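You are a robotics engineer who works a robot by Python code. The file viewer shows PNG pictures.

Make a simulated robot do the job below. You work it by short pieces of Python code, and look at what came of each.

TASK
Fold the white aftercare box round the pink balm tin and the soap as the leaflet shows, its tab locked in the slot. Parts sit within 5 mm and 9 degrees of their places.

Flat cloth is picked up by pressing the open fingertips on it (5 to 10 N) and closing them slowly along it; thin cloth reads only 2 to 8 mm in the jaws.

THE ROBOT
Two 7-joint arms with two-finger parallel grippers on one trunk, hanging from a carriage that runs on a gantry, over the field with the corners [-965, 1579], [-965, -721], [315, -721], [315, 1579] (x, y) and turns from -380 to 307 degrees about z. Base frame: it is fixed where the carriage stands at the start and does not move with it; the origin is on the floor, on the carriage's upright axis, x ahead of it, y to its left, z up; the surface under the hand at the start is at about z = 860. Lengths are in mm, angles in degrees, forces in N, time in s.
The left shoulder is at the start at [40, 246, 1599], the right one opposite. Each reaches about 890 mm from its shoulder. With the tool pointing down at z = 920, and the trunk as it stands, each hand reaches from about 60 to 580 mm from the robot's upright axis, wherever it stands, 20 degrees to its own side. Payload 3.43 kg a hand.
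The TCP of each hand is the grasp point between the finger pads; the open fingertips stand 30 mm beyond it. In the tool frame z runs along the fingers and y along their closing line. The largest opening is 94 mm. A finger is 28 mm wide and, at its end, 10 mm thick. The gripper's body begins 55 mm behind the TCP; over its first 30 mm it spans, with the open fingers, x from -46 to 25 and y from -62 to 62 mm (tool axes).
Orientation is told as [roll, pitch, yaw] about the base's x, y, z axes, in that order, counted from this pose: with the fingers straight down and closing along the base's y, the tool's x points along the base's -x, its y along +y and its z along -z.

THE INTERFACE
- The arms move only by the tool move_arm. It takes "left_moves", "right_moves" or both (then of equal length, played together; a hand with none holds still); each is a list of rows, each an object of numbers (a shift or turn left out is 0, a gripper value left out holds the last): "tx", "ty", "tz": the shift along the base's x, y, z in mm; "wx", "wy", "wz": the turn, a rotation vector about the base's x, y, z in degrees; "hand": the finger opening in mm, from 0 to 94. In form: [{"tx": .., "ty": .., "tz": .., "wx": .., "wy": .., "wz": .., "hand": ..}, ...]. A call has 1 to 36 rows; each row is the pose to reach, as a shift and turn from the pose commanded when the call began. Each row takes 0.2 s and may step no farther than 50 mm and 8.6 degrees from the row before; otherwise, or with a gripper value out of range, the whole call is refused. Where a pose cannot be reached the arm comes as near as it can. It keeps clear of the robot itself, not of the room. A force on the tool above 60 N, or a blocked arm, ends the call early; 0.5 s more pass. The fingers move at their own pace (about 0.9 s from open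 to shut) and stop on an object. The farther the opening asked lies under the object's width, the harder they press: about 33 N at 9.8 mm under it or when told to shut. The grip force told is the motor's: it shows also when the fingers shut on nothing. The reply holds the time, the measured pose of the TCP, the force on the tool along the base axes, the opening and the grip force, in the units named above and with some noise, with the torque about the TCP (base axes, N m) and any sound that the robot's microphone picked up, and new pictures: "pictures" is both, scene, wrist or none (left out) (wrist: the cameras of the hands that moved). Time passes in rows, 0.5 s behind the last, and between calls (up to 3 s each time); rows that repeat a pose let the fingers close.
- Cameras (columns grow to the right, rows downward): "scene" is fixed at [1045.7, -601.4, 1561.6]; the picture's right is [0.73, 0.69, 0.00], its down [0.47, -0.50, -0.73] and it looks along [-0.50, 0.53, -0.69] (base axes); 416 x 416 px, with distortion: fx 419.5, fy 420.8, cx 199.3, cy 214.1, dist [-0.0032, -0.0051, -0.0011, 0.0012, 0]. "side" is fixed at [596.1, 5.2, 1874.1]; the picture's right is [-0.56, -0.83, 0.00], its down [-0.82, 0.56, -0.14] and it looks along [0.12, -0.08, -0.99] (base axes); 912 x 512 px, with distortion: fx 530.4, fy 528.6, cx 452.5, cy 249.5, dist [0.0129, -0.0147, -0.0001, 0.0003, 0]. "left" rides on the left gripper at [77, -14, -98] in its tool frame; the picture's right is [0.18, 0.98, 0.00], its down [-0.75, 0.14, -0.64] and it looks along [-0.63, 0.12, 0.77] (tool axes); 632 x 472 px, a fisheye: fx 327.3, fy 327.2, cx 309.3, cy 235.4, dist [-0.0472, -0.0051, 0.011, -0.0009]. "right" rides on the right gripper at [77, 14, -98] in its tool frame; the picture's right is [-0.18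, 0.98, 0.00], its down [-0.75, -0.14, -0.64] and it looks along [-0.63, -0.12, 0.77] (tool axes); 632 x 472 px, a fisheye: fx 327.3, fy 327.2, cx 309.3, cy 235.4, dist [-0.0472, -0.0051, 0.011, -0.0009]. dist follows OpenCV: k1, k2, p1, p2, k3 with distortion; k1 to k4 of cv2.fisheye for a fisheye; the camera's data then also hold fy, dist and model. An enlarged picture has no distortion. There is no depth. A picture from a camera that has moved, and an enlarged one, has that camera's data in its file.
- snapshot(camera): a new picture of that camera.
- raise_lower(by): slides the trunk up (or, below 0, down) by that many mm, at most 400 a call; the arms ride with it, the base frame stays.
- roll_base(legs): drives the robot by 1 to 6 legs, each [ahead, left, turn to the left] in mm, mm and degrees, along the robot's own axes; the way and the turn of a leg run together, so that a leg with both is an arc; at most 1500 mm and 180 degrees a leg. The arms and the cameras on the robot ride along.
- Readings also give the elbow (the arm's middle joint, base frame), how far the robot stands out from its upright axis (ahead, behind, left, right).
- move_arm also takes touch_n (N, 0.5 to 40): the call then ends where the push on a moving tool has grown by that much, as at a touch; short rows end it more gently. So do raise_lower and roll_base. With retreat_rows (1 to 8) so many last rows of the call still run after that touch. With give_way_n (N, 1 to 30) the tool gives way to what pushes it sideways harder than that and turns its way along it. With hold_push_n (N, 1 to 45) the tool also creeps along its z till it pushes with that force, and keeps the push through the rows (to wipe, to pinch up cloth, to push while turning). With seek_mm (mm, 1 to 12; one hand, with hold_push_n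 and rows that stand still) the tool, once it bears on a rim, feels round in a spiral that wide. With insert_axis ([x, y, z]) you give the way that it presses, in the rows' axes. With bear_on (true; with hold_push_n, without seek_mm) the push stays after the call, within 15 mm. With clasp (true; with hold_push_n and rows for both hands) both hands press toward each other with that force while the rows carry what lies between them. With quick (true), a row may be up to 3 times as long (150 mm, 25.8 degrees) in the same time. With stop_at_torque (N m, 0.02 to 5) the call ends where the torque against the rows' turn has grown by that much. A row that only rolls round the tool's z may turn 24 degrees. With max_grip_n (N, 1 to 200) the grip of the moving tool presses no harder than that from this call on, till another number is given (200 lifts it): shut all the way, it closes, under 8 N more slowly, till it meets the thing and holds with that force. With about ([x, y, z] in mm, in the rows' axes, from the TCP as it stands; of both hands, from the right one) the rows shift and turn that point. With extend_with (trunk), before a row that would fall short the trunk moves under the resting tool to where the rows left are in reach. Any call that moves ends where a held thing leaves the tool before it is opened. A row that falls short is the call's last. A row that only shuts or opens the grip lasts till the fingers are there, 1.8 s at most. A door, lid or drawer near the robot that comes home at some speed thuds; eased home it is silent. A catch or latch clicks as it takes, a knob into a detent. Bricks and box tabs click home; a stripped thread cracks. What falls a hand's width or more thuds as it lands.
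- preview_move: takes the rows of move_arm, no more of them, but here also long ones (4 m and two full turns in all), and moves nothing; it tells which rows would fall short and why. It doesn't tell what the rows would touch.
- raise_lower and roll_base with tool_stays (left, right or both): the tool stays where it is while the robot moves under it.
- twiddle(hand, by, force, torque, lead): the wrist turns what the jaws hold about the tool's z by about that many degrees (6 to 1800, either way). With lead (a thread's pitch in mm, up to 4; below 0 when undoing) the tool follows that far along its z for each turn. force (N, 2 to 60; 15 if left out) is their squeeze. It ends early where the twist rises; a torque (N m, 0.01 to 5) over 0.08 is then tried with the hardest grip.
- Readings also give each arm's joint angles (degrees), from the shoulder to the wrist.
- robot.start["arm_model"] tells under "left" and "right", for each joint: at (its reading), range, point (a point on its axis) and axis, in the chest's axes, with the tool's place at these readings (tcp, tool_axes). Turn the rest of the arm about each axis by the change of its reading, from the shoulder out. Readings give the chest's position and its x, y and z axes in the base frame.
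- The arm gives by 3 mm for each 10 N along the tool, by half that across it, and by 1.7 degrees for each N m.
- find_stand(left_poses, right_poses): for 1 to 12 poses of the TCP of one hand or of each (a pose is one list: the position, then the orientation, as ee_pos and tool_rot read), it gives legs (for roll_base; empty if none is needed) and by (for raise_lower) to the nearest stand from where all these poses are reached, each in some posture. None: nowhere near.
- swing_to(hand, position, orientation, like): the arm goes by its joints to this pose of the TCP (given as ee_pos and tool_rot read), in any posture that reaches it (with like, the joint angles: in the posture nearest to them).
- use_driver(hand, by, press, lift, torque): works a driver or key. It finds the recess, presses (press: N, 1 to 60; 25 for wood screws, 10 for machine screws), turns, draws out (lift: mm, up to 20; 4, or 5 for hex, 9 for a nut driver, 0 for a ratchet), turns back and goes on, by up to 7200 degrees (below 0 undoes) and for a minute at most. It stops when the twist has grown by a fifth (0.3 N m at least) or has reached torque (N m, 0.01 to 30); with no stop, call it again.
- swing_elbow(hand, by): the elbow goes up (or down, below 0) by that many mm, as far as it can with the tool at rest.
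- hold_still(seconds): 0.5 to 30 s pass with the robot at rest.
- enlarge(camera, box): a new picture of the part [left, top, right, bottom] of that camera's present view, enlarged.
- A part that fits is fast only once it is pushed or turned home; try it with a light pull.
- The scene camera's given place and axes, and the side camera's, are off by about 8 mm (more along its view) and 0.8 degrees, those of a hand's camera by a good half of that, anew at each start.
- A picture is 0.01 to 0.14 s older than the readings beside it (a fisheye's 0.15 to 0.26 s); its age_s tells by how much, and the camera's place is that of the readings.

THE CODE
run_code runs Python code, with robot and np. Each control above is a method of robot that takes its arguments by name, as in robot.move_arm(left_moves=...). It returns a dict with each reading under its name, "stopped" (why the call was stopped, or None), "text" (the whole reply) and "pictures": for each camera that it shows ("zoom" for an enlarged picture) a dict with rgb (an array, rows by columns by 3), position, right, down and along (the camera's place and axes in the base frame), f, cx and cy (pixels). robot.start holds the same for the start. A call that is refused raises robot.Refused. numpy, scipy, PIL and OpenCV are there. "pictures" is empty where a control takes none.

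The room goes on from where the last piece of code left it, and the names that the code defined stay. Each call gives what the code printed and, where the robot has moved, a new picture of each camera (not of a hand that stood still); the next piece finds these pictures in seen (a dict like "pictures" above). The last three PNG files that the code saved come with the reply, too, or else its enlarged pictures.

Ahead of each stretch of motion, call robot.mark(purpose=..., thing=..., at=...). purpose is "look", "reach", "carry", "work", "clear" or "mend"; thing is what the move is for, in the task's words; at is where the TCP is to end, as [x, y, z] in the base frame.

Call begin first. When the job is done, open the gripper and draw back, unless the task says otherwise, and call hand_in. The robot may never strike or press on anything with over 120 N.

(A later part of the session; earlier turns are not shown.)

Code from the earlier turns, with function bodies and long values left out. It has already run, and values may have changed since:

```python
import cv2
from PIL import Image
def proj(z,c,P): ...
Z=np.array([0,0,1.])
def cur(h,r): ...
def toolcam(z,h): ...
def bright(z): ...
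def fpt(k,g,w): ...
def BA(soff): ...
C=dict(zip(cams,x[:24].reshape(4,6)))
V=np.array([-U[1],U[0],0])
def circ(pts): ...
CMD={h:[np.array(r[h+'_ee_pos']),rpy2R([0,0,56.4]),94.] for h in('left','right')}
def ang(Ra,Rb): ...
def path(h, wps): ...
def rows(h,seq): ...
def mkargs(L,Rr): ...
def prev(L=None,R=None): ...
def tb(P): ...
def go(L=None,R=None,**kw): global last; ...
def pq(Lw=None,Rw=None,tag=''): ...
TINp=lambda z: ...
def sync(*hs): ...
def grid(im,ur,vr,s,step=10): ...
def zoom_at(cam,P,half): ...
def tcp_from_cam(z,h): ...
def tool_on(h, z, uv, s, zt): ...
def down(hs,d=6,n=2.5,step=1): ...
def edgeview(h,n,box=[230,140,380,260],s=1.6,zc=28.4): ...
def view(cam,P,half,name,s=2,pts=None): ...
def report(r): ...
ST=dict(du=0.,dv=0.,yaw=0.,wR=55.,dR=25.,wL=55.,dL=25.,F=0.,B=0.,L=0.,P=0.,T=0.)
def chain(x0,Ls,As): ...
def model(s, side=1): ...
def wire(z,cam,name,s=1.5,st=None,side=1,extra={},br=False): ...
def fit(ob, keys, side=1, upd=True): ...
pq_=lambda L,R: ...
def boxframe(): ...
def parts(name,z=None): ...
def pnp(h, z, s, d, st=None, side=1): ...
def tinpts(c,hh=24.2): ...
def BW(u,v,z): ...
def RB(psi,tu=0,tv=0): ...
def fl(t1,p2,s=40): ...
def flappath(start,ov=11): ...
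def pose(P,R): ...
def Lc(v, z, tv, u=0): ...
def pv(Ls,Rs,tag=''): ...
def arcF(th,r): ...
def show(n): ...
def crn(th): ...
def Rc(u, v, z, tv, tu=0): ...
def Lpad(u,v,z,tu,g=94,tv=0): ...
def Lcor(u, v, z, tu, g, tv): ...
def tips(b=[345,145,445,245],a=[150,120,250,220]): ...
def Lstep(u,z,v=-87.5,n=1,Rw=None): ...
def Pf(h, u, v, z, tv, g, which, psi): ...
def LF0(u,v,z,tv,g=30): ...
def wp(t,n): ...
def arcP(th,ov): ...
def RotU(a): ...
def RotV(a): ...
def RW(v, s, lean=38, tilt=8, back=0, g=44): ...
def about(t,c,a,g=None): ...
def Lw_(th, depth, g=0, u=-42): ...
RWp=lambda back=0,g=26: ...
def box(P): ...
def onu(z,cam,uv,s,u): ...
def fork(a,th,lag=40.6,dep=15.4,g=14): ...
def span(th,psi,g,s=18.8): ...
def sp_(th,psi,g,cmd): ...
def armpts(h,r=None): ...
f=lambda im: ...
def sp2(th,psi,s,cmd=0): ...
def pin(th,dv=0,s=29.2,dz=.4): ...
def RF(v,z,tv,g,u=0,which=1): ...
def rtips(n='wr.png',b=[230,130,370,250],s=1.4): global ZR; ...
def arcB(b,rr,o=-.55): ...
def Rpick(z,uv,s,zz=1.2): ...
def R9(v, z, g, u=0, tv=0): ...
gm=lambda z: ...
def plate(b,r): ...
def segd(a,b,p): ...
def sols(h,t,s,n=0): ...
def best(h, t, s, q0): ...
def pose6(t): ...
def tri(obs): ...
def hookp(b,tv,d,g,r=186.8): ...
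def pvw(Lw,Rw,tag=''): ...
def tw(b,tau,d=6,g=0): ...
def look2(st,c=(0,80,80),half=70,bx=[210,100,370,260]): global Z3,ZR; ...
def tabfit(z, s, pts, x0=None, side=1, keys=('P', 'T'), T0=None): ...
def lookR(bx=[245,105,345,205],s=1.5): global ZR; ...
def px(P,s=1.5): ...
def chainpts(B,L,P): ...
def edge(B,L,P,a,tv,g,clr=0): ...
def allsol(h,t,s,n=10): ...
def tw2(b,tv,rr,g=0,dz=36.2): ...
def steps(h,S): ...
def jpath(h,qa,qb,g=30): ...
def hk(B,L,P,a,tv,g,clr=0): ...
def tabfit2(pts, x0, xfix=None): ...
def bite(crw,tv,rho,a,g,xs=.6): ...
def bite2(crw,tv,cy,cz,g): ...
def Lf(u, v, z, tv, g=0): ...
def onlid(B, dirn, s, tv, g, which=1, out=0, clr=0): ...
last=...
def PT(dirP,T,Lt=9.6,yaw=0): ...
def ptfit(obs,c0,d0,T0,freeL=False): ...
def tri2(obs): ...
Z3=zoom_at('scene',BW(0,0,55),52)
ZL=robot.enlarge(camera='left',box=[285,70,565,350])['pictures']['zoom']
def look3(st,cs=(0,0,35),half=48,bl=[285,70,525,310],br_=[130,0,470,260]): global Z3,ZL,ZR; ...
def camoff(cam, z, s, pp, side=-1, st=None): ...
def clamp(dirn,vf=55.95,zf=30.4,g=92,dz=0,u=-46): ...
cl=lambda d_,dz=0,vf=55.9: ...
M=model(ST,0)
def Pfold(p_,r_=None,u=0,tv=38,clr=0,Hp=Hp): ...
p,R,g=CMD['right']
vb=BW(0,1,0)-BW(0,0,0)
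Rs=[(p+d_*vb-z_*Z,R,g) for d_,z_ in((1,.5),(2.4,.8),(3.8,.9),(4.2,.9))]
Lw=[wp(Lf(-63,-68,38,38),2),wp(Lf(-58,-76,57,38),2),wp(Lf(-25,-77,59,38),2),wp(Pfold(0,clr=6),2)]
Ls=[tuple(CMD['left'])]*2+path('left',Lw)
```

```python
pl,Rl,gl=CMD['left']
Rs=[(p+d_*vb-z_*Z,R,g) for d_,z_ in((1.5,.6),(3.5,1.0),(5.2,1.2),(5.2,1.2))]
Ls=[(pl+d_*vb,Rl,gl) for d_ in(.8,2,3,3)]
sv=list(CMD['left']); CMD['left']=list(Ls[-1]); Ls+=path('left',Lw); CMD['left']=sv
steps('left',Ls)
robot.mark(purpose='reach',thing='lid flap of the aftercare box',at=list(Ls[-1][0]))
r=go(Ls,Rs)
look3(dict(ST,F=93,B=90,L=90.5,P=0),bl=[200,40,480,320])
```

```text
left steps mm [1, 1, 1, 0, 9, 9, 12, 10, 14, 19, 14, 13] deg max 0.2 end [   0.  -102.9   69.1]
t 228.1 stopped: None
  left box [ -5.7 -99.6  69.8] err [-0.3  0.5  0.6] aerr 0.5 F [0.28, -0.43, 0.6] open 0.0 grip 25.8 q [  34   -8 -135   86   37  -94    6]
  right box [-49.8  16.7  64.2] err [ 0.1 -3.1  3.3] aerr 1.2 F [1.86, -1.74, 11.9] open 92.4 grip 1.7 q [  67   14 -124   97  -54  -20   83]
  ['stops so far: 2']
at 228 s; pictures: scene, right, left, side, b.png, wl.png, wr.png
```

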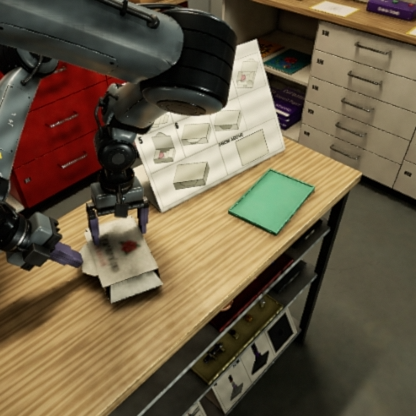

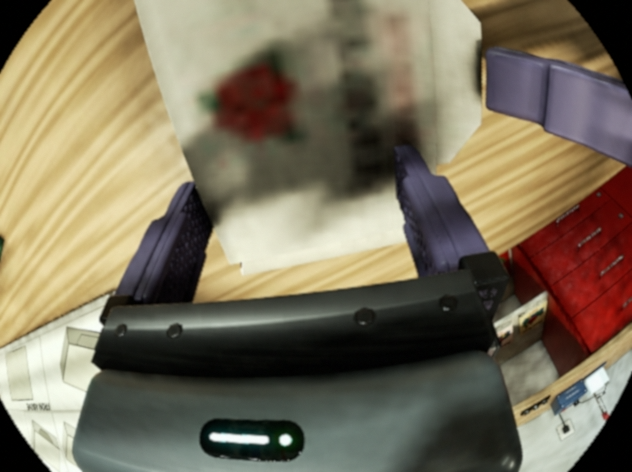

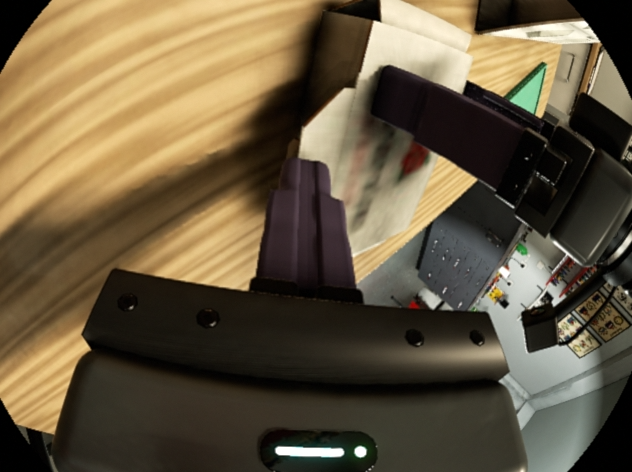

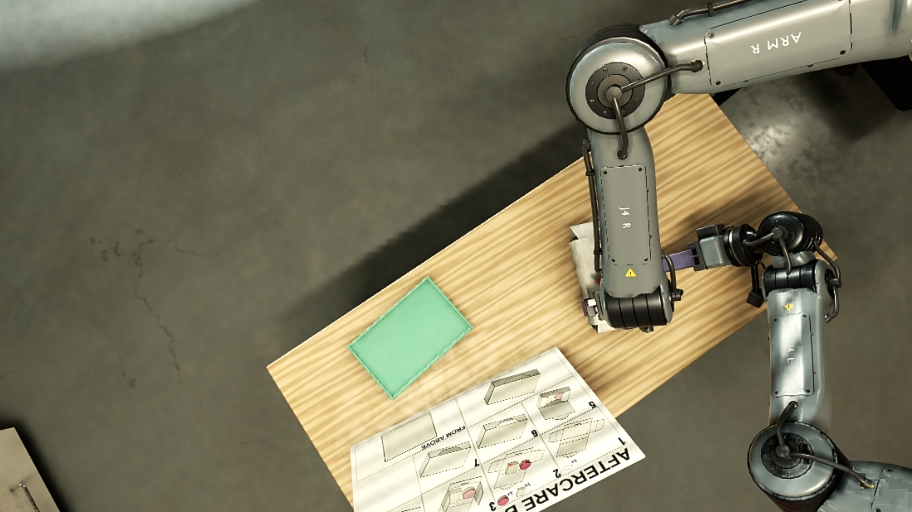

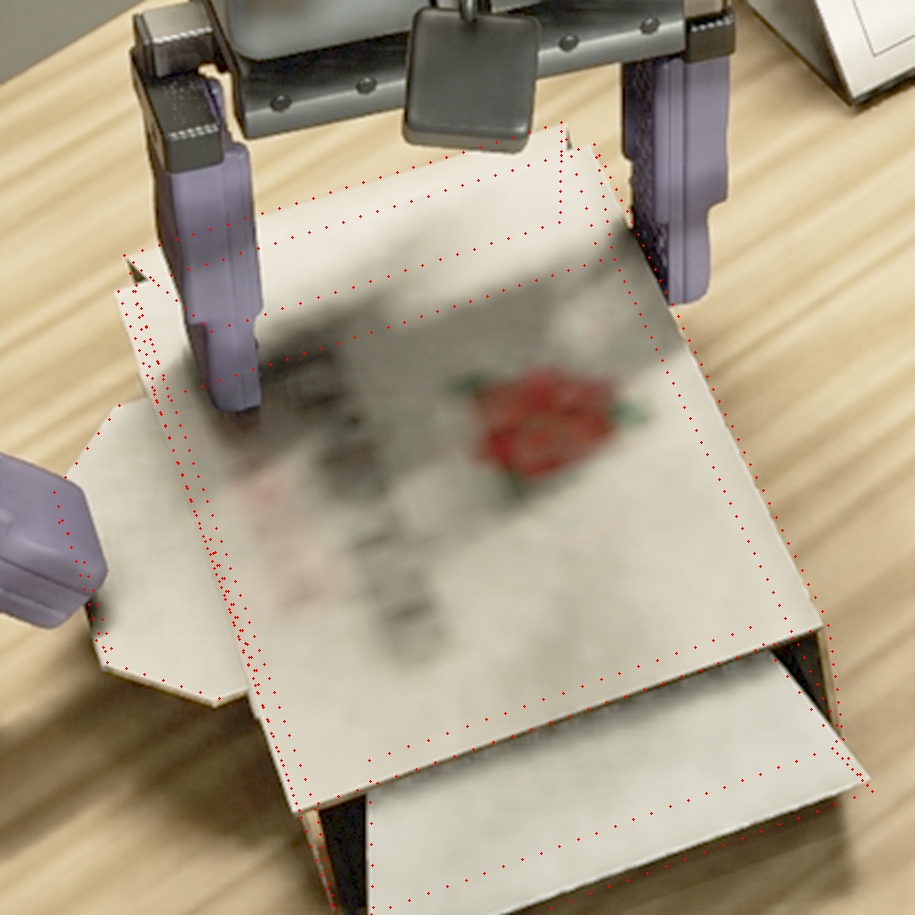

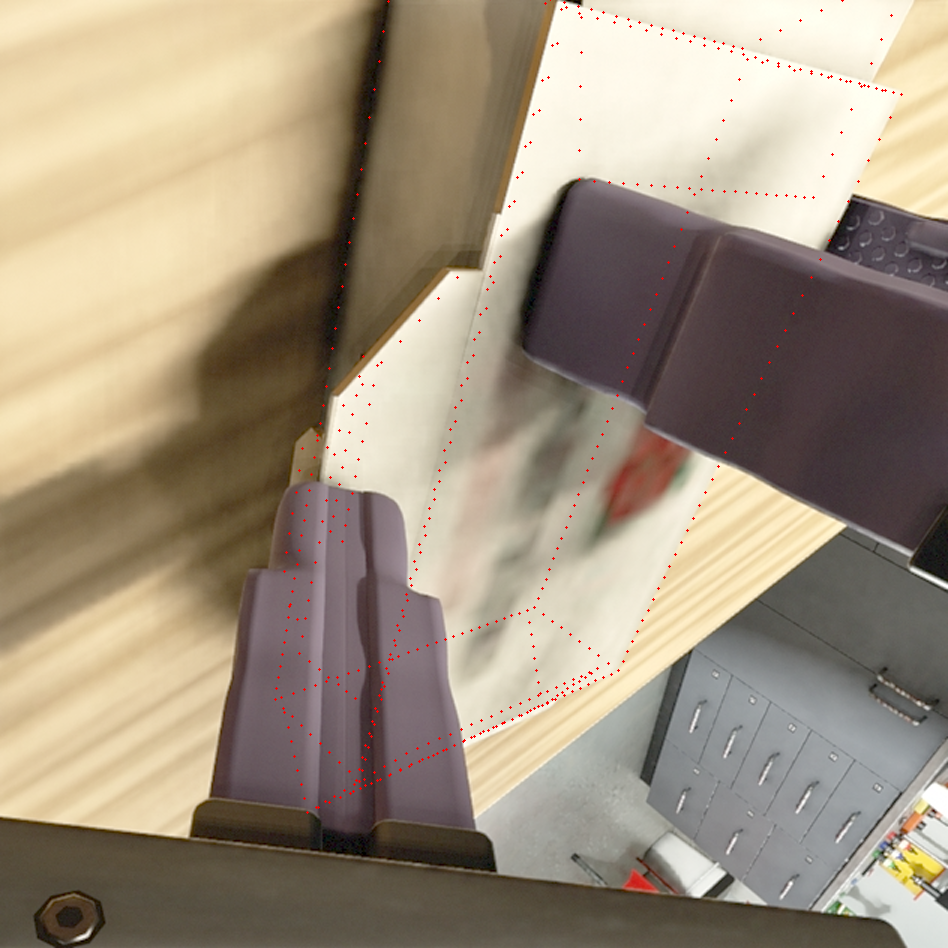

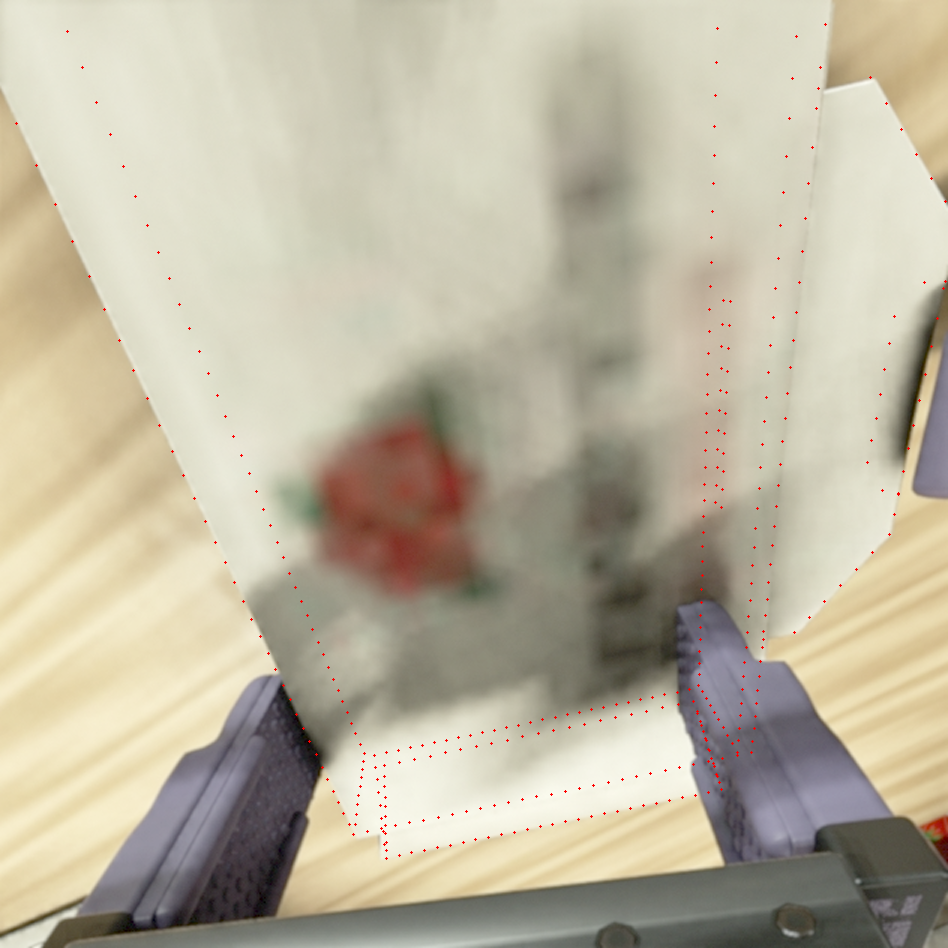

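```python
ST.update(B=90.7,L=89.9,F=93,P=0)
H2=np.array([-58.4,37.2])
Ls=[Pfold(p_,r_,Hp=H2) for p_,r_ in((2,None),(12,None),(24,None),(36,None),(47,17),(56,17.7),(62,18.2))]
steps('left',Ls)
robot.mark(purpose='work',thing='lid flap of the aftercare box',at=list(Ls[-1][0]))
r=go(Ls,None)
look3(dict(ST,P=61),cs=(10,-55,25),half=30,bl=[230,70,370,210],br_=[330,20,520,210])
```

```text
left steps mm [8, 5, 6, 6, 4, 3, 2] deg max 0.0 end [ -0.  -94.6  39.7]
t 229.8 stopped: None
  left box [ -4.8 -92.6  40.3] err [ 0.6 -0.7  0.6] aerr 0.3 F [-0.71, -0.92, 2.7] open 0.0 grip 25.6 q [  31   -8 -134   80   35  -89    6]
  right box [-49.9  17.1  64.2] err [ 0.1 -2.7  3.3] aerr 1.2 F [0.43, -2.19, 12.2] open 92.4 grip 1.4 q [  67   14 -124   97  -54  -20   83]
  ['stops so far: 2']
at 230 s; pictures: scene, left, side, b.png, wl.png, wr.png
```

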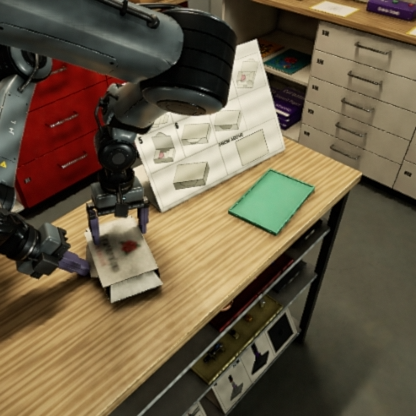

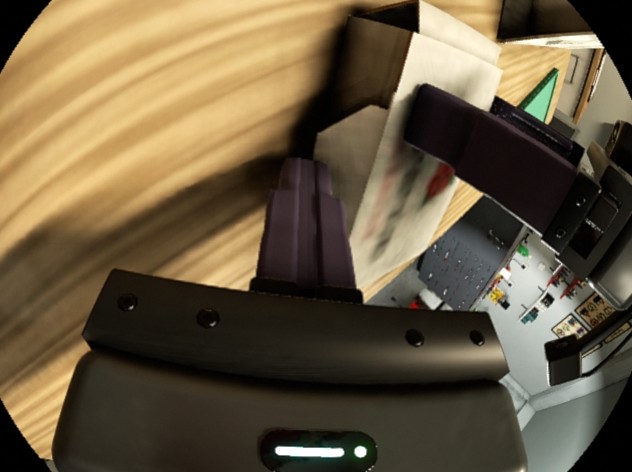

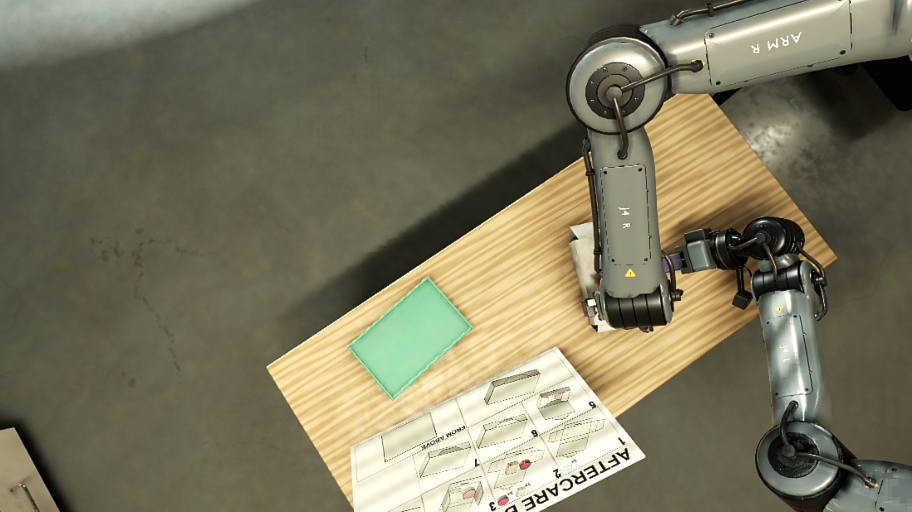

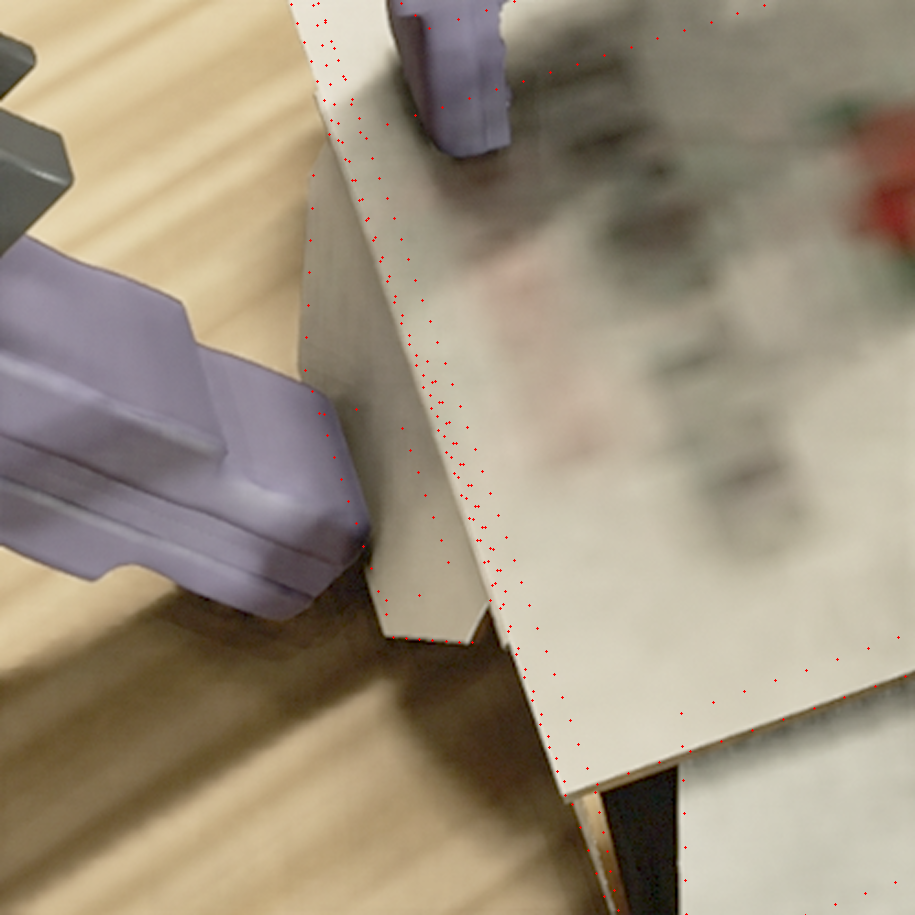

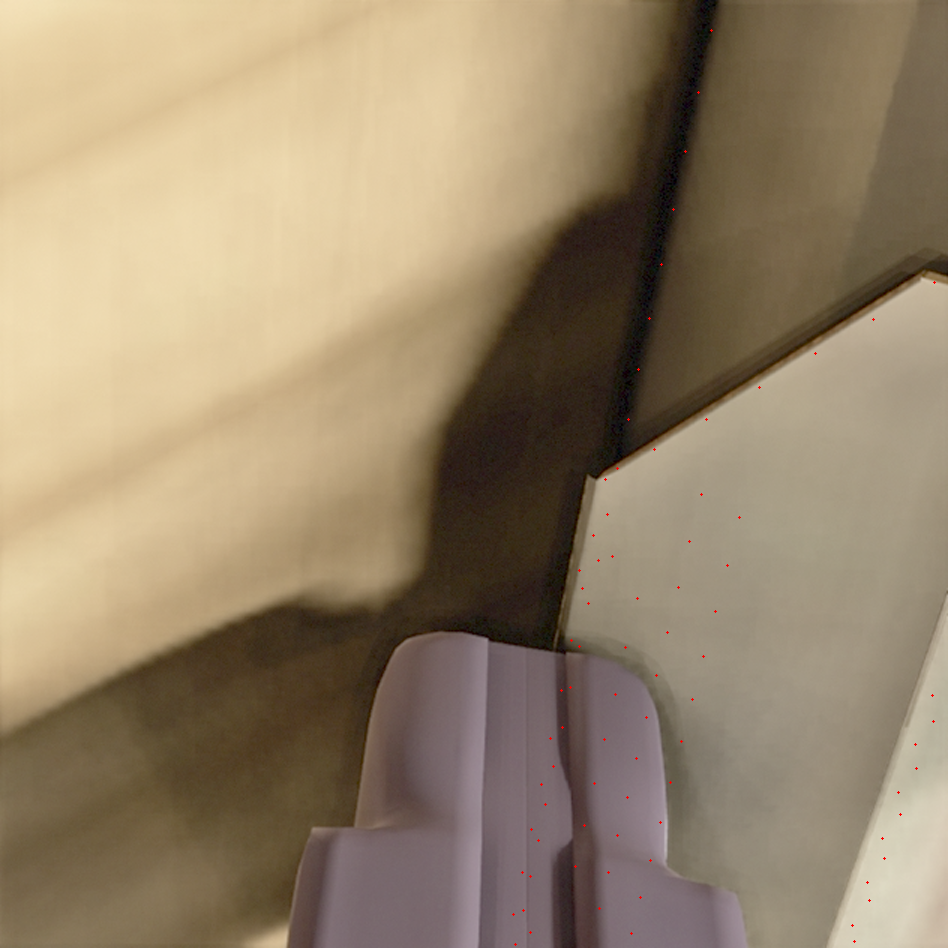

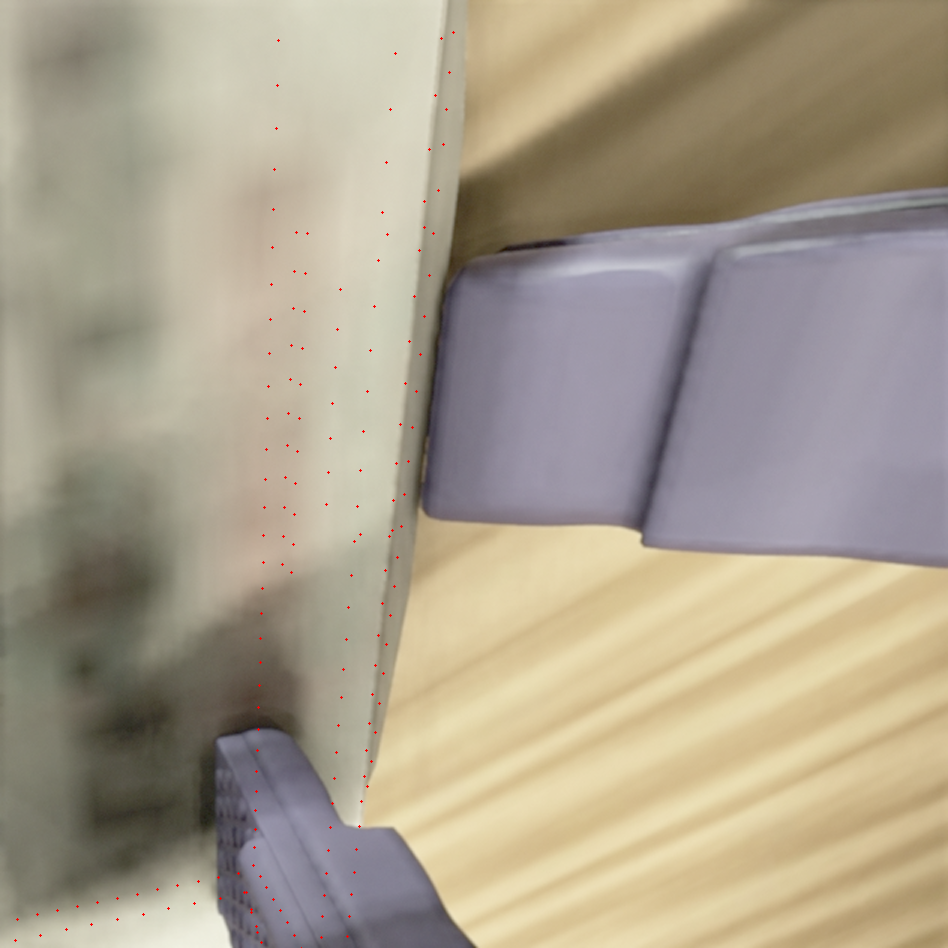

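```python
H2=np.array([-57.6,37.2])
Ls=[Pfold(p_,r_,Hp=H2) for p_,r_ in((66,18.4),(72,18.6),(77,18.8),(82,19),(82,19),(82,19))]
steps('left',Ls)
robot.mark(purpose='work',thing='tab into the slot',at=list(Ls[-1][0]))
r=go(Ls,None); print(r['text'] if 'sound' in r['text'] or 'click' in r['text'] else 'no sound')
look3(dict(ST,P=80),cs=(10,-55,25),half=30,bl=[260,40,420,200],br_=[330,20,520,210])
```

```text
left steps mm [2, 2, 2, 2, 0, 0] deg max 0.0 end [ -0.  -88.   36.6]
t 231.1 stopped: None
  left box [ -4.5 -85.4  35.4] err [ 0.8 -0.1 -1.3] aerr 0.4 Fmean [0.89, -1.81, 1.72] open 0.0 grip 25.7 q [  30   -7 -133   79   35  -88    6]
  right box [-50.5  18.4  64.3] err [-0.5 -1.4  3.4] aerr 1.2 Fmean [0.64, -1.2, 12.11] open 92.3 grip 1.0 q [  67   14 -124   97  -54  -20   83]
  ['stops so far: 2']
no sound
at 231 s; pictures: scene, left, side, b.png, wl.png, wr.png
```

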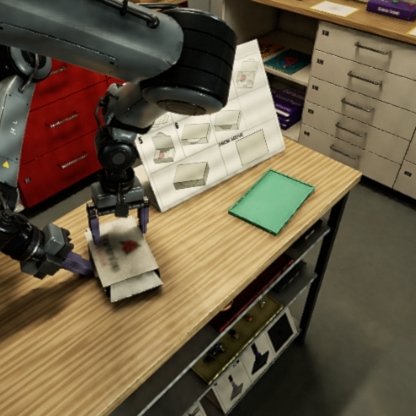

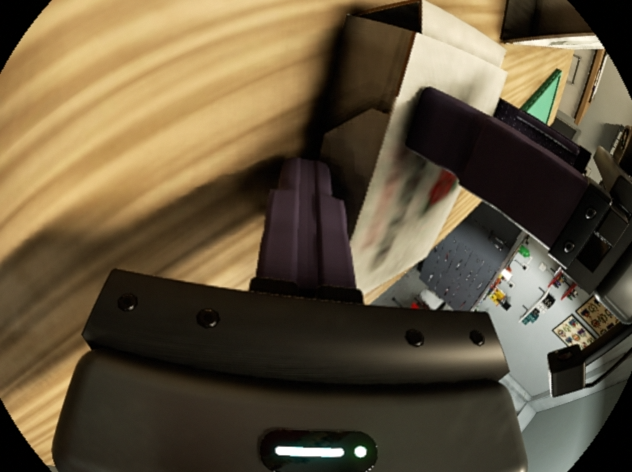

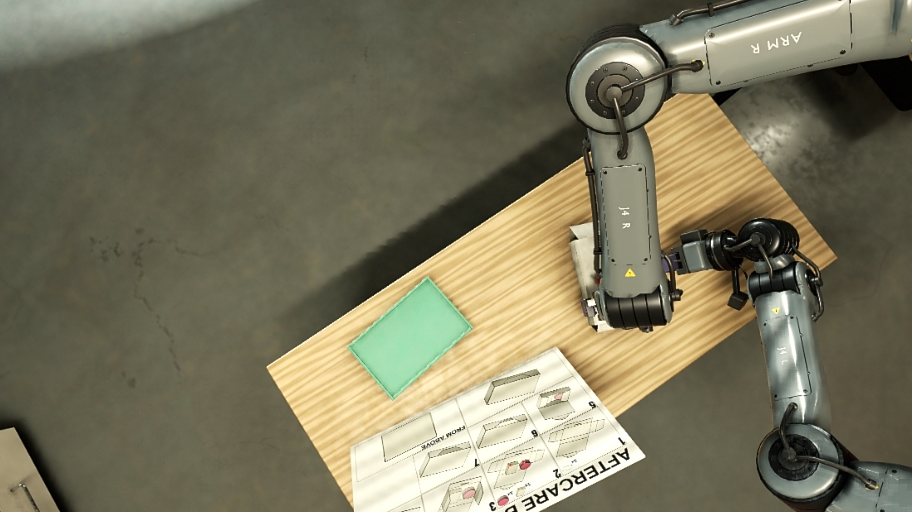

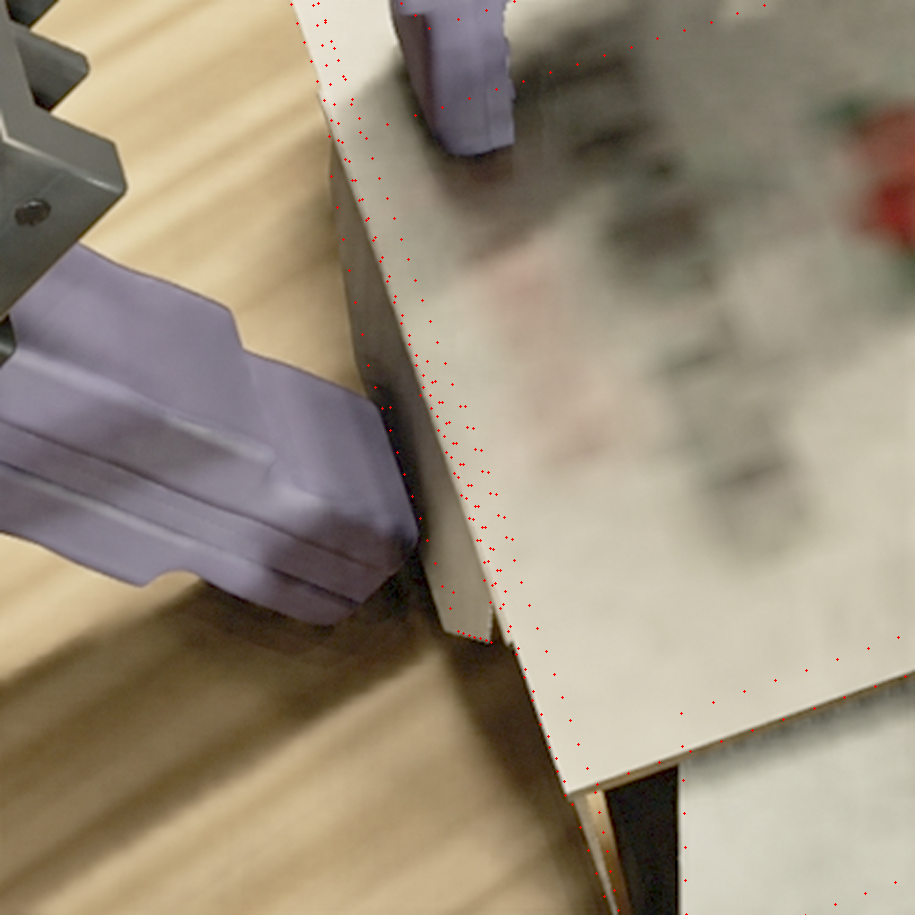

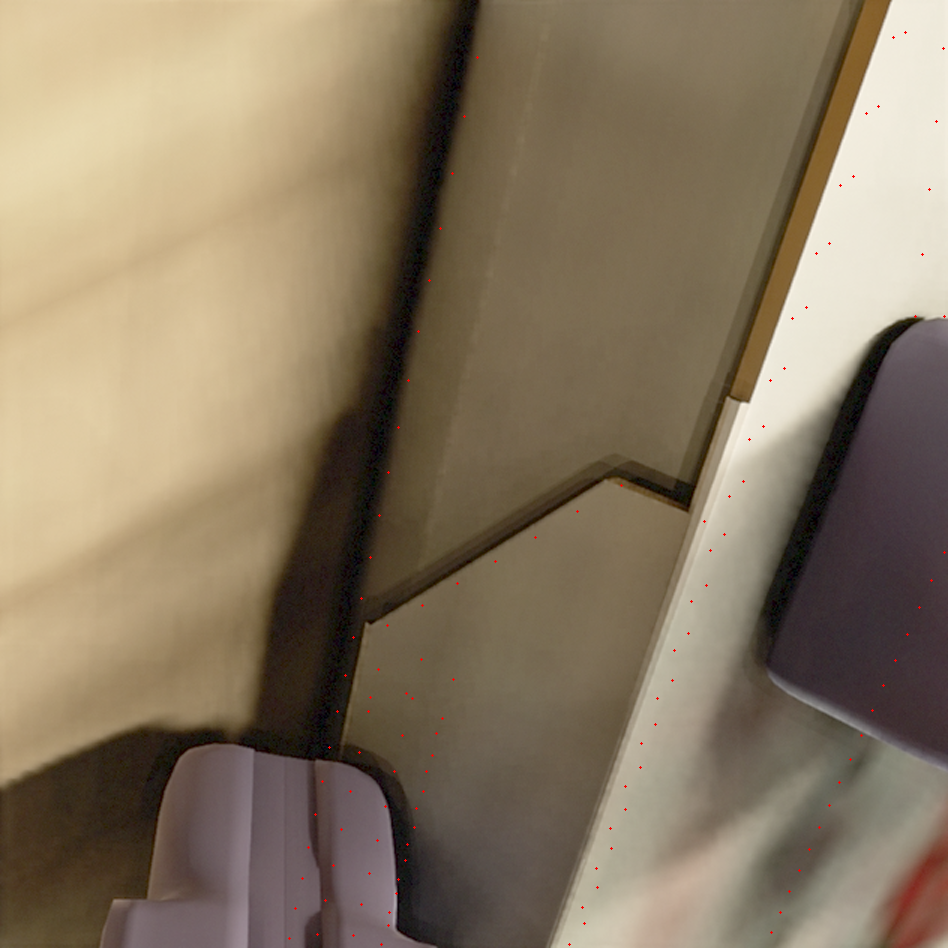

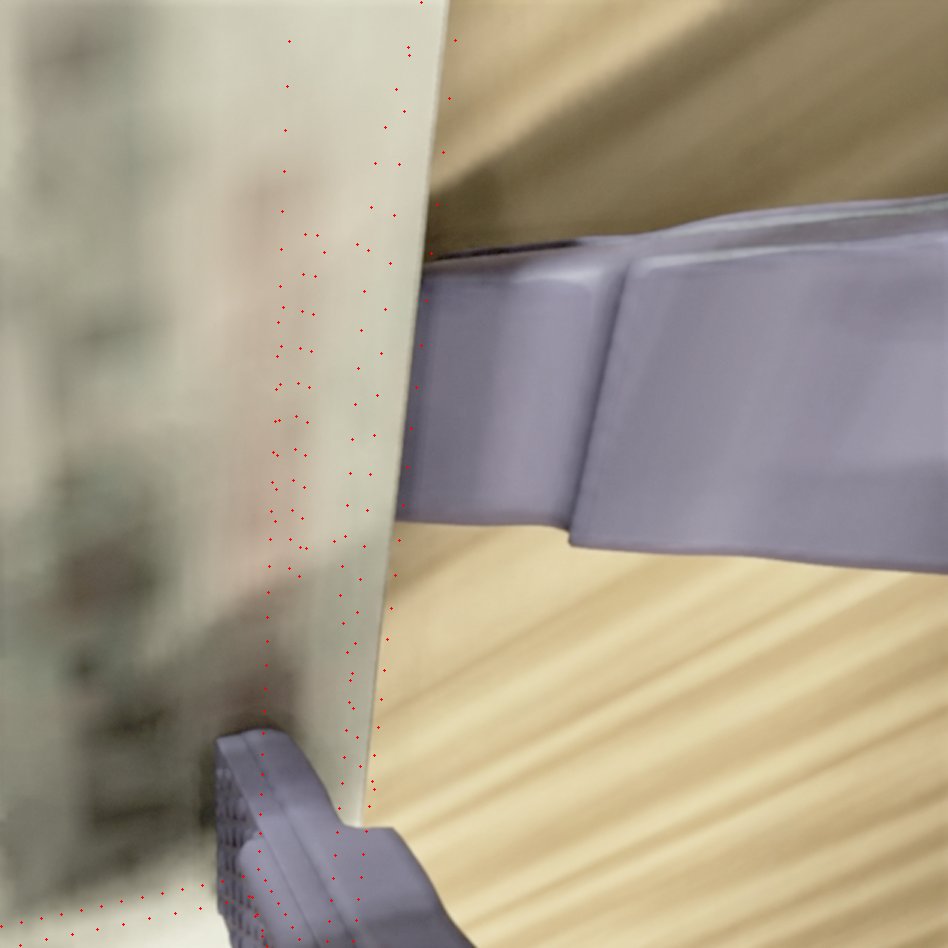

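```python
H2=np.array([-56.6,37.6])
Ls=[Pfold(p_,r_,Hp=H2) for p_,r_ in((85,19),(90,19),(94,19),(97,19),(97,19),(97,19))]
steps('left',Ls)
robot.mark(purpose='work',thing='tab into the slot',at=list(Ls[-1][0]))
r=go(Ls,None); print([l for l in r['text'].split('\n') if 'sound' in l or 'click' in l or 'heard' in l] or 'no sound')
look3(dict(ST,P=91),cs=(10,-55,25),half=30,bl=[260,40,420,200],br_=[330,20,520,210])
```

```text
left steps mm [2, 2, 1, 1, 0, 0] deg max 0.0 end [ -0.  -82.1  36.7]
t 232.6 stopped: None
  left box [ -5.5 -81.7  35.7] err [-0.2 -2.3 -1.1] aerr 0.9 Fmean [0.95, -5.6, -1.16] open 0.0 grip 25.3 q [  30   -6 -131   79   34  -87    5]
  right box [-49.   19.   64.9] err [ 1.  -0.8  4. ] aerr 0.9 Fmean [-0.24, 1.62, 11.47] open 91.7 grip 0.0 q [  67   14 -124   97  -54  -20   82]
  ['heard: click', 'stops so far: 2']
['heard: click']
at 233 s; pictures: scene, left, side, b.png, wl.png, wr.png
```

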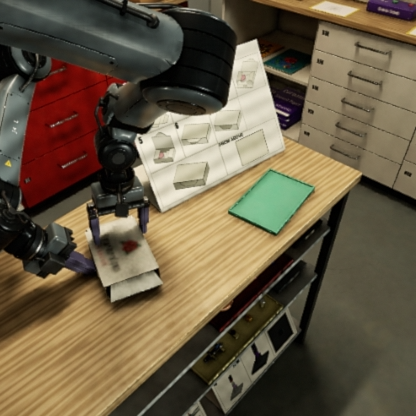

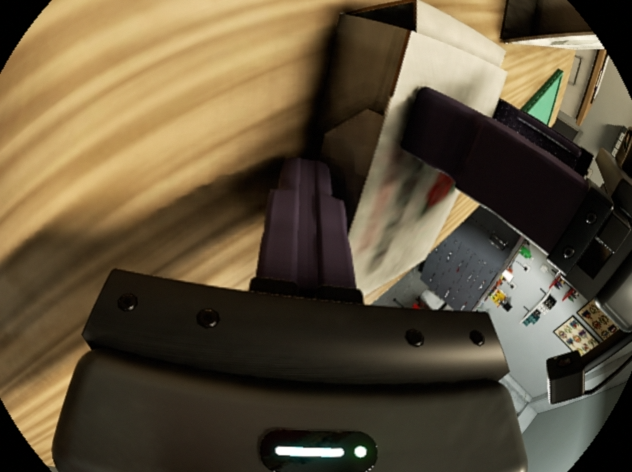

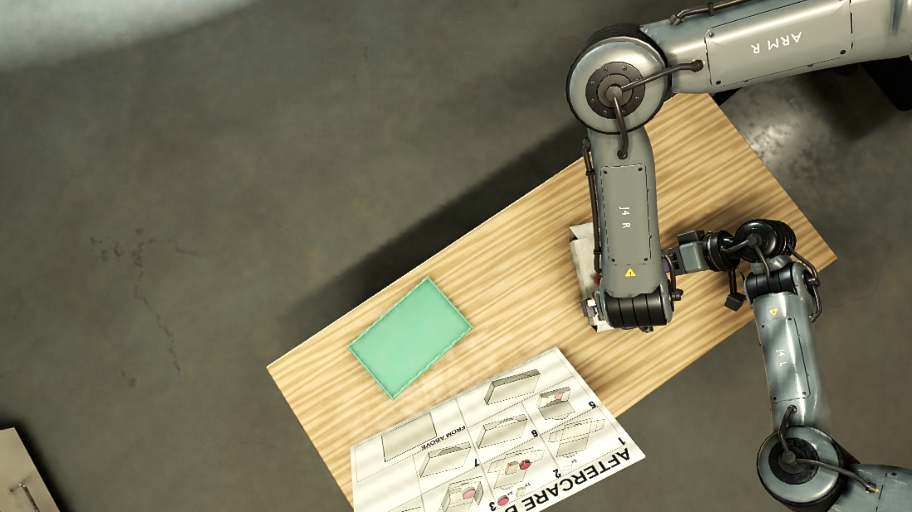

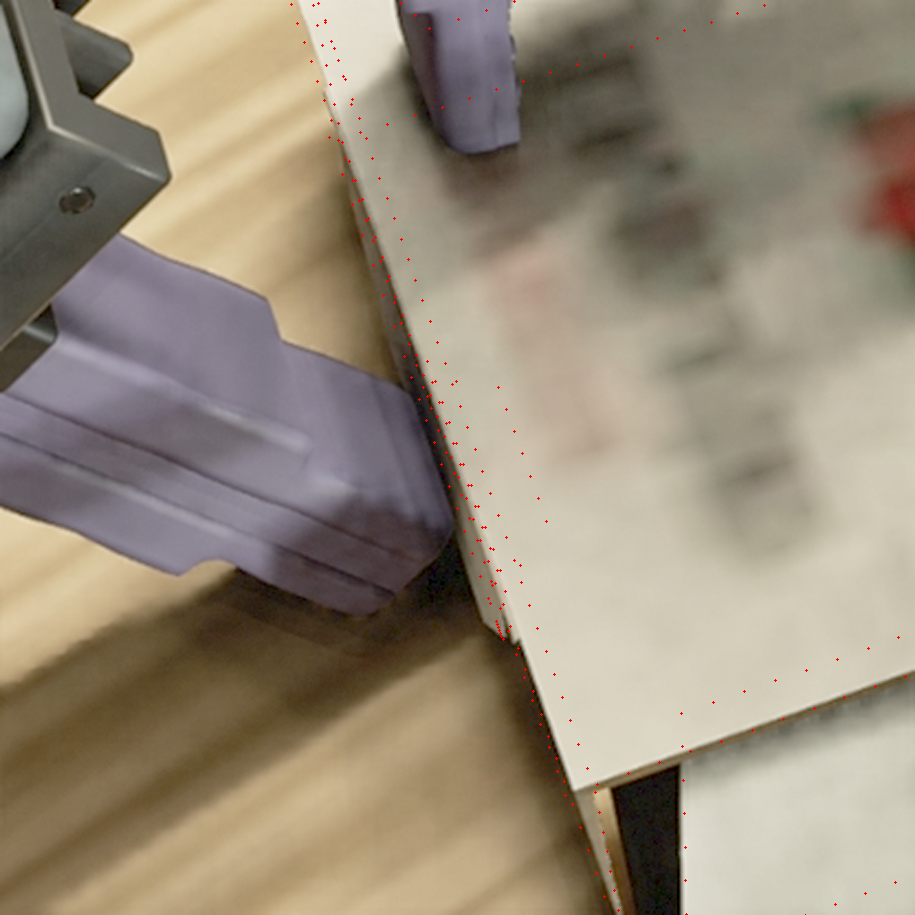

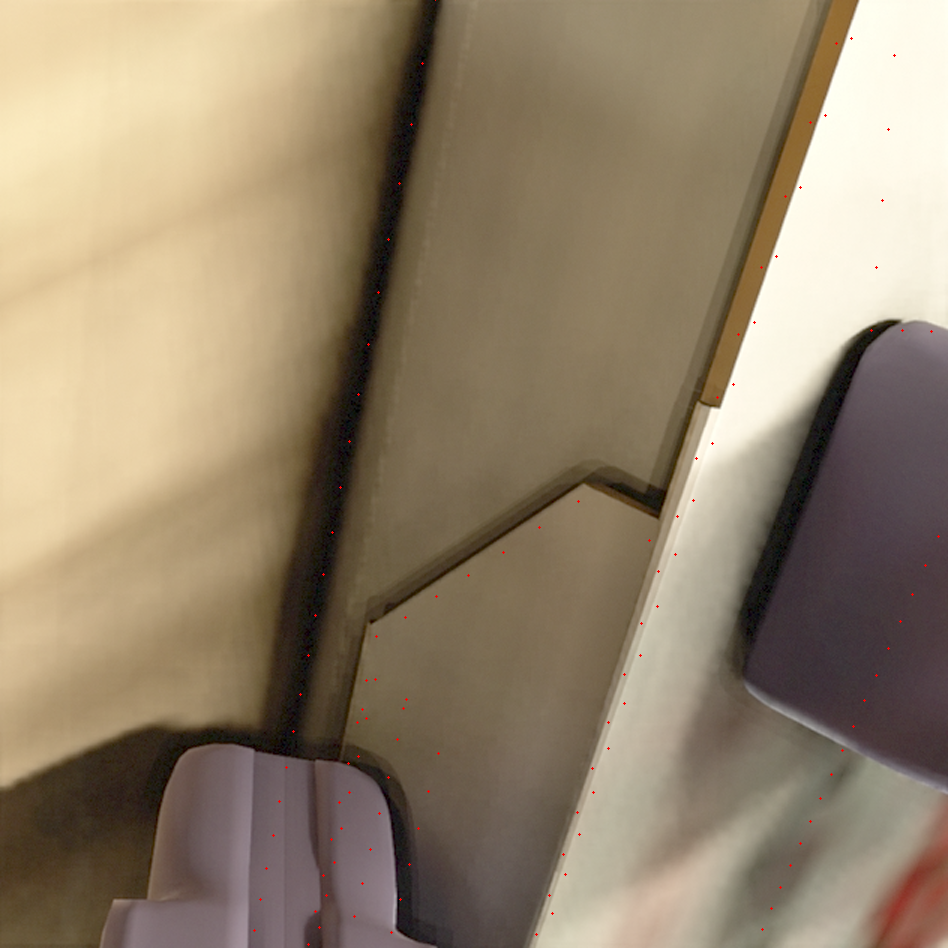

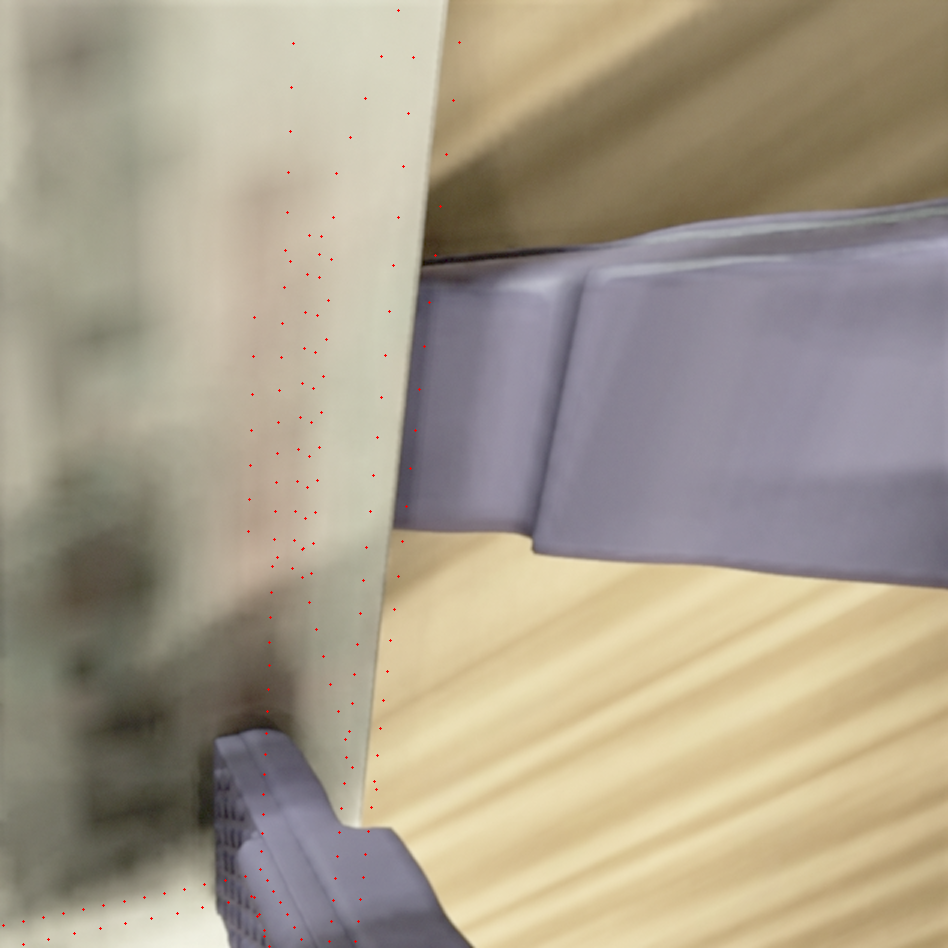

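```python
gm=lambda z,p_=.6:(255*(z['rgb']/255.)**p_).astype('uint8')
Z3=zoom_at('scene',BW(50,-56,20),16); Image.fromarray(cv2.resize(gm(Z3),None,fx=2.2,fy=2.2,interpolation=cv2.INTER_CUBIC)).save('b.png')
ZL=robot.enlarge(camera='left',box=[300,0,450,170])['pictures']['zoom']; Image.fromarray(cv2.resize(gm(ZL,.5),None,fx=1.5,fy=1.5,interpolation=cv2.INTER_CUBIC)).save('wl.png')
```

```text
at 233 s; pictures: b.png, wl.png
```

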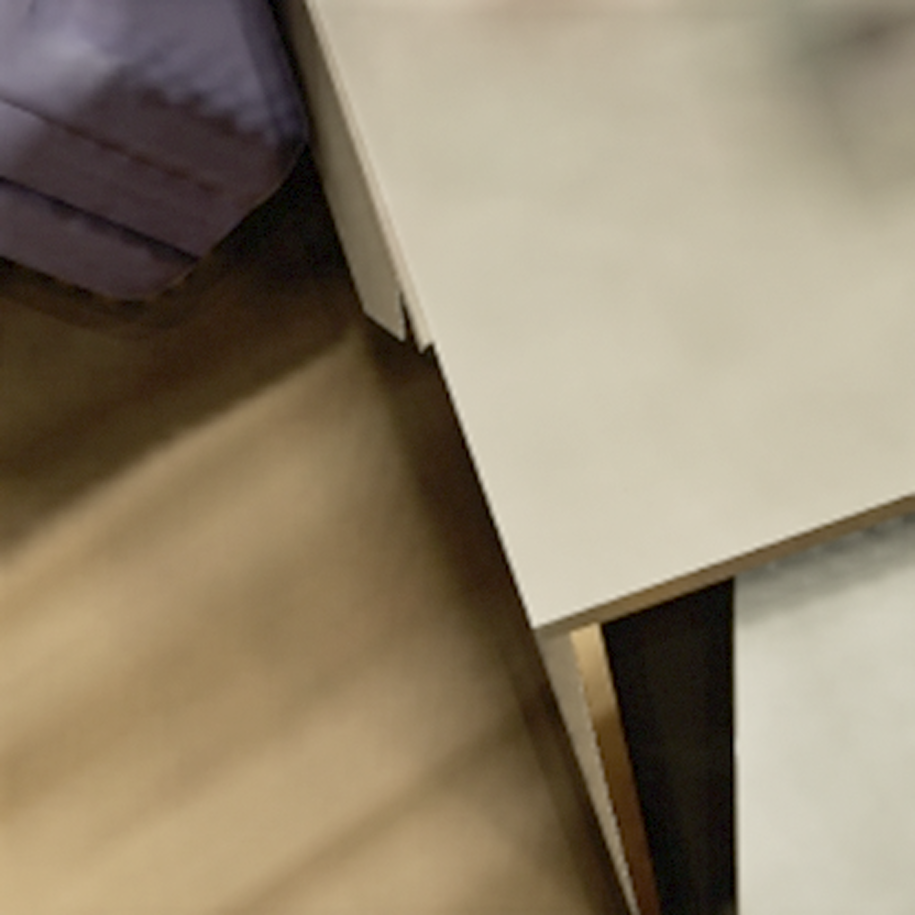

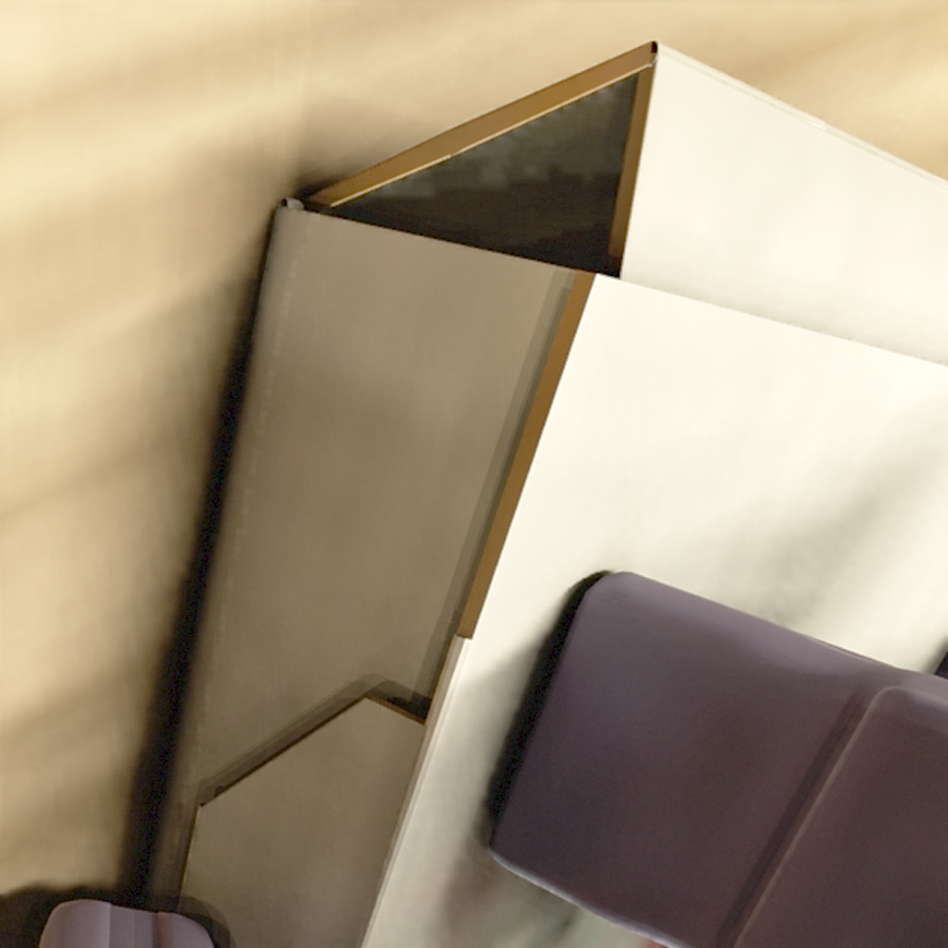

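```python
ST.update(B=89.5,L=91,P=86,F=94)
o=fit([('scene',Z3,2.2,{'LR':(533,628),'PR2':(365,314),'PR1':(404,340)})],['B','L','P'],side=-1,upd=False)
sv=dict(ST); ST.update(o)
x=camoff('left',ZL,1.5,{'GL':(283,208),'LL':(597,273),'PL1':(366,698),'PL2':(201,805)})
o2=fit([('left',ZL,1.5,{'GL':(283,208),'LL':(597,273),'PL1':(366,698),'PL2':(201,805),'WLf':(658,44)})],['du','dv','B','L','P','wL'],side=-1,upd=False)
for F_ in(92,94,96):
    M=model(dict(ST,F=F_),-1); print(F_,[np.round((proj(Z3,C['scene'],M['GR']+(M['FR']-M['GR'])*f_)[0]+.5)*2.2-.5) for f_ in(1,.9,.6,.3,0)])
M=model(ST,0); print({k:np.round(box(M[k]),1).tolist() for k in('KR','LR','PR2','TR2')})
pm,Rm=cur('left',last); yf=Rm[:,1]*np.sign(Rm[:,1]@V); print('L forward edge',box(pm+30.8*Rm[:,2]+10*yf))
```

```text
{'B': 88.9, 'L': 91.6, 'P': 85.4} rms mm 0.04
left offset [-0.9  1.6 -1.4] rms 0.44
{'du': -5.5, 'dv': 4.0, 'B': 90.3, 'L': 90.6, 'P': 86.1, 'wL': 70.4} rms mm 0.20
92 [array([563., 633.]), array([571., 667.]), array([593., 766.]), array([614., 864.]), array([636., 960.])]
94 [array([582., 627.]), array([588., 661.]), array([604., 763.]), array([620., 862.]), array([636., 960.])]
96 [array([601., 621.]), array([604., 656.]), array([615., 759.]), array([625., 860.]), array([636., 959.])]
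{'KR': [80.2, 55.7, 38.7], 'LR': [80.2, -56.5, 37.8], 'PR2': [26.0, -58.4, 11.3], 'TR2': [13.3, -48.9, 13.0]}
L forward edge [ -0.  -57.8  17.1]
at 233 s; pictures: none, as the robot has not moved
```

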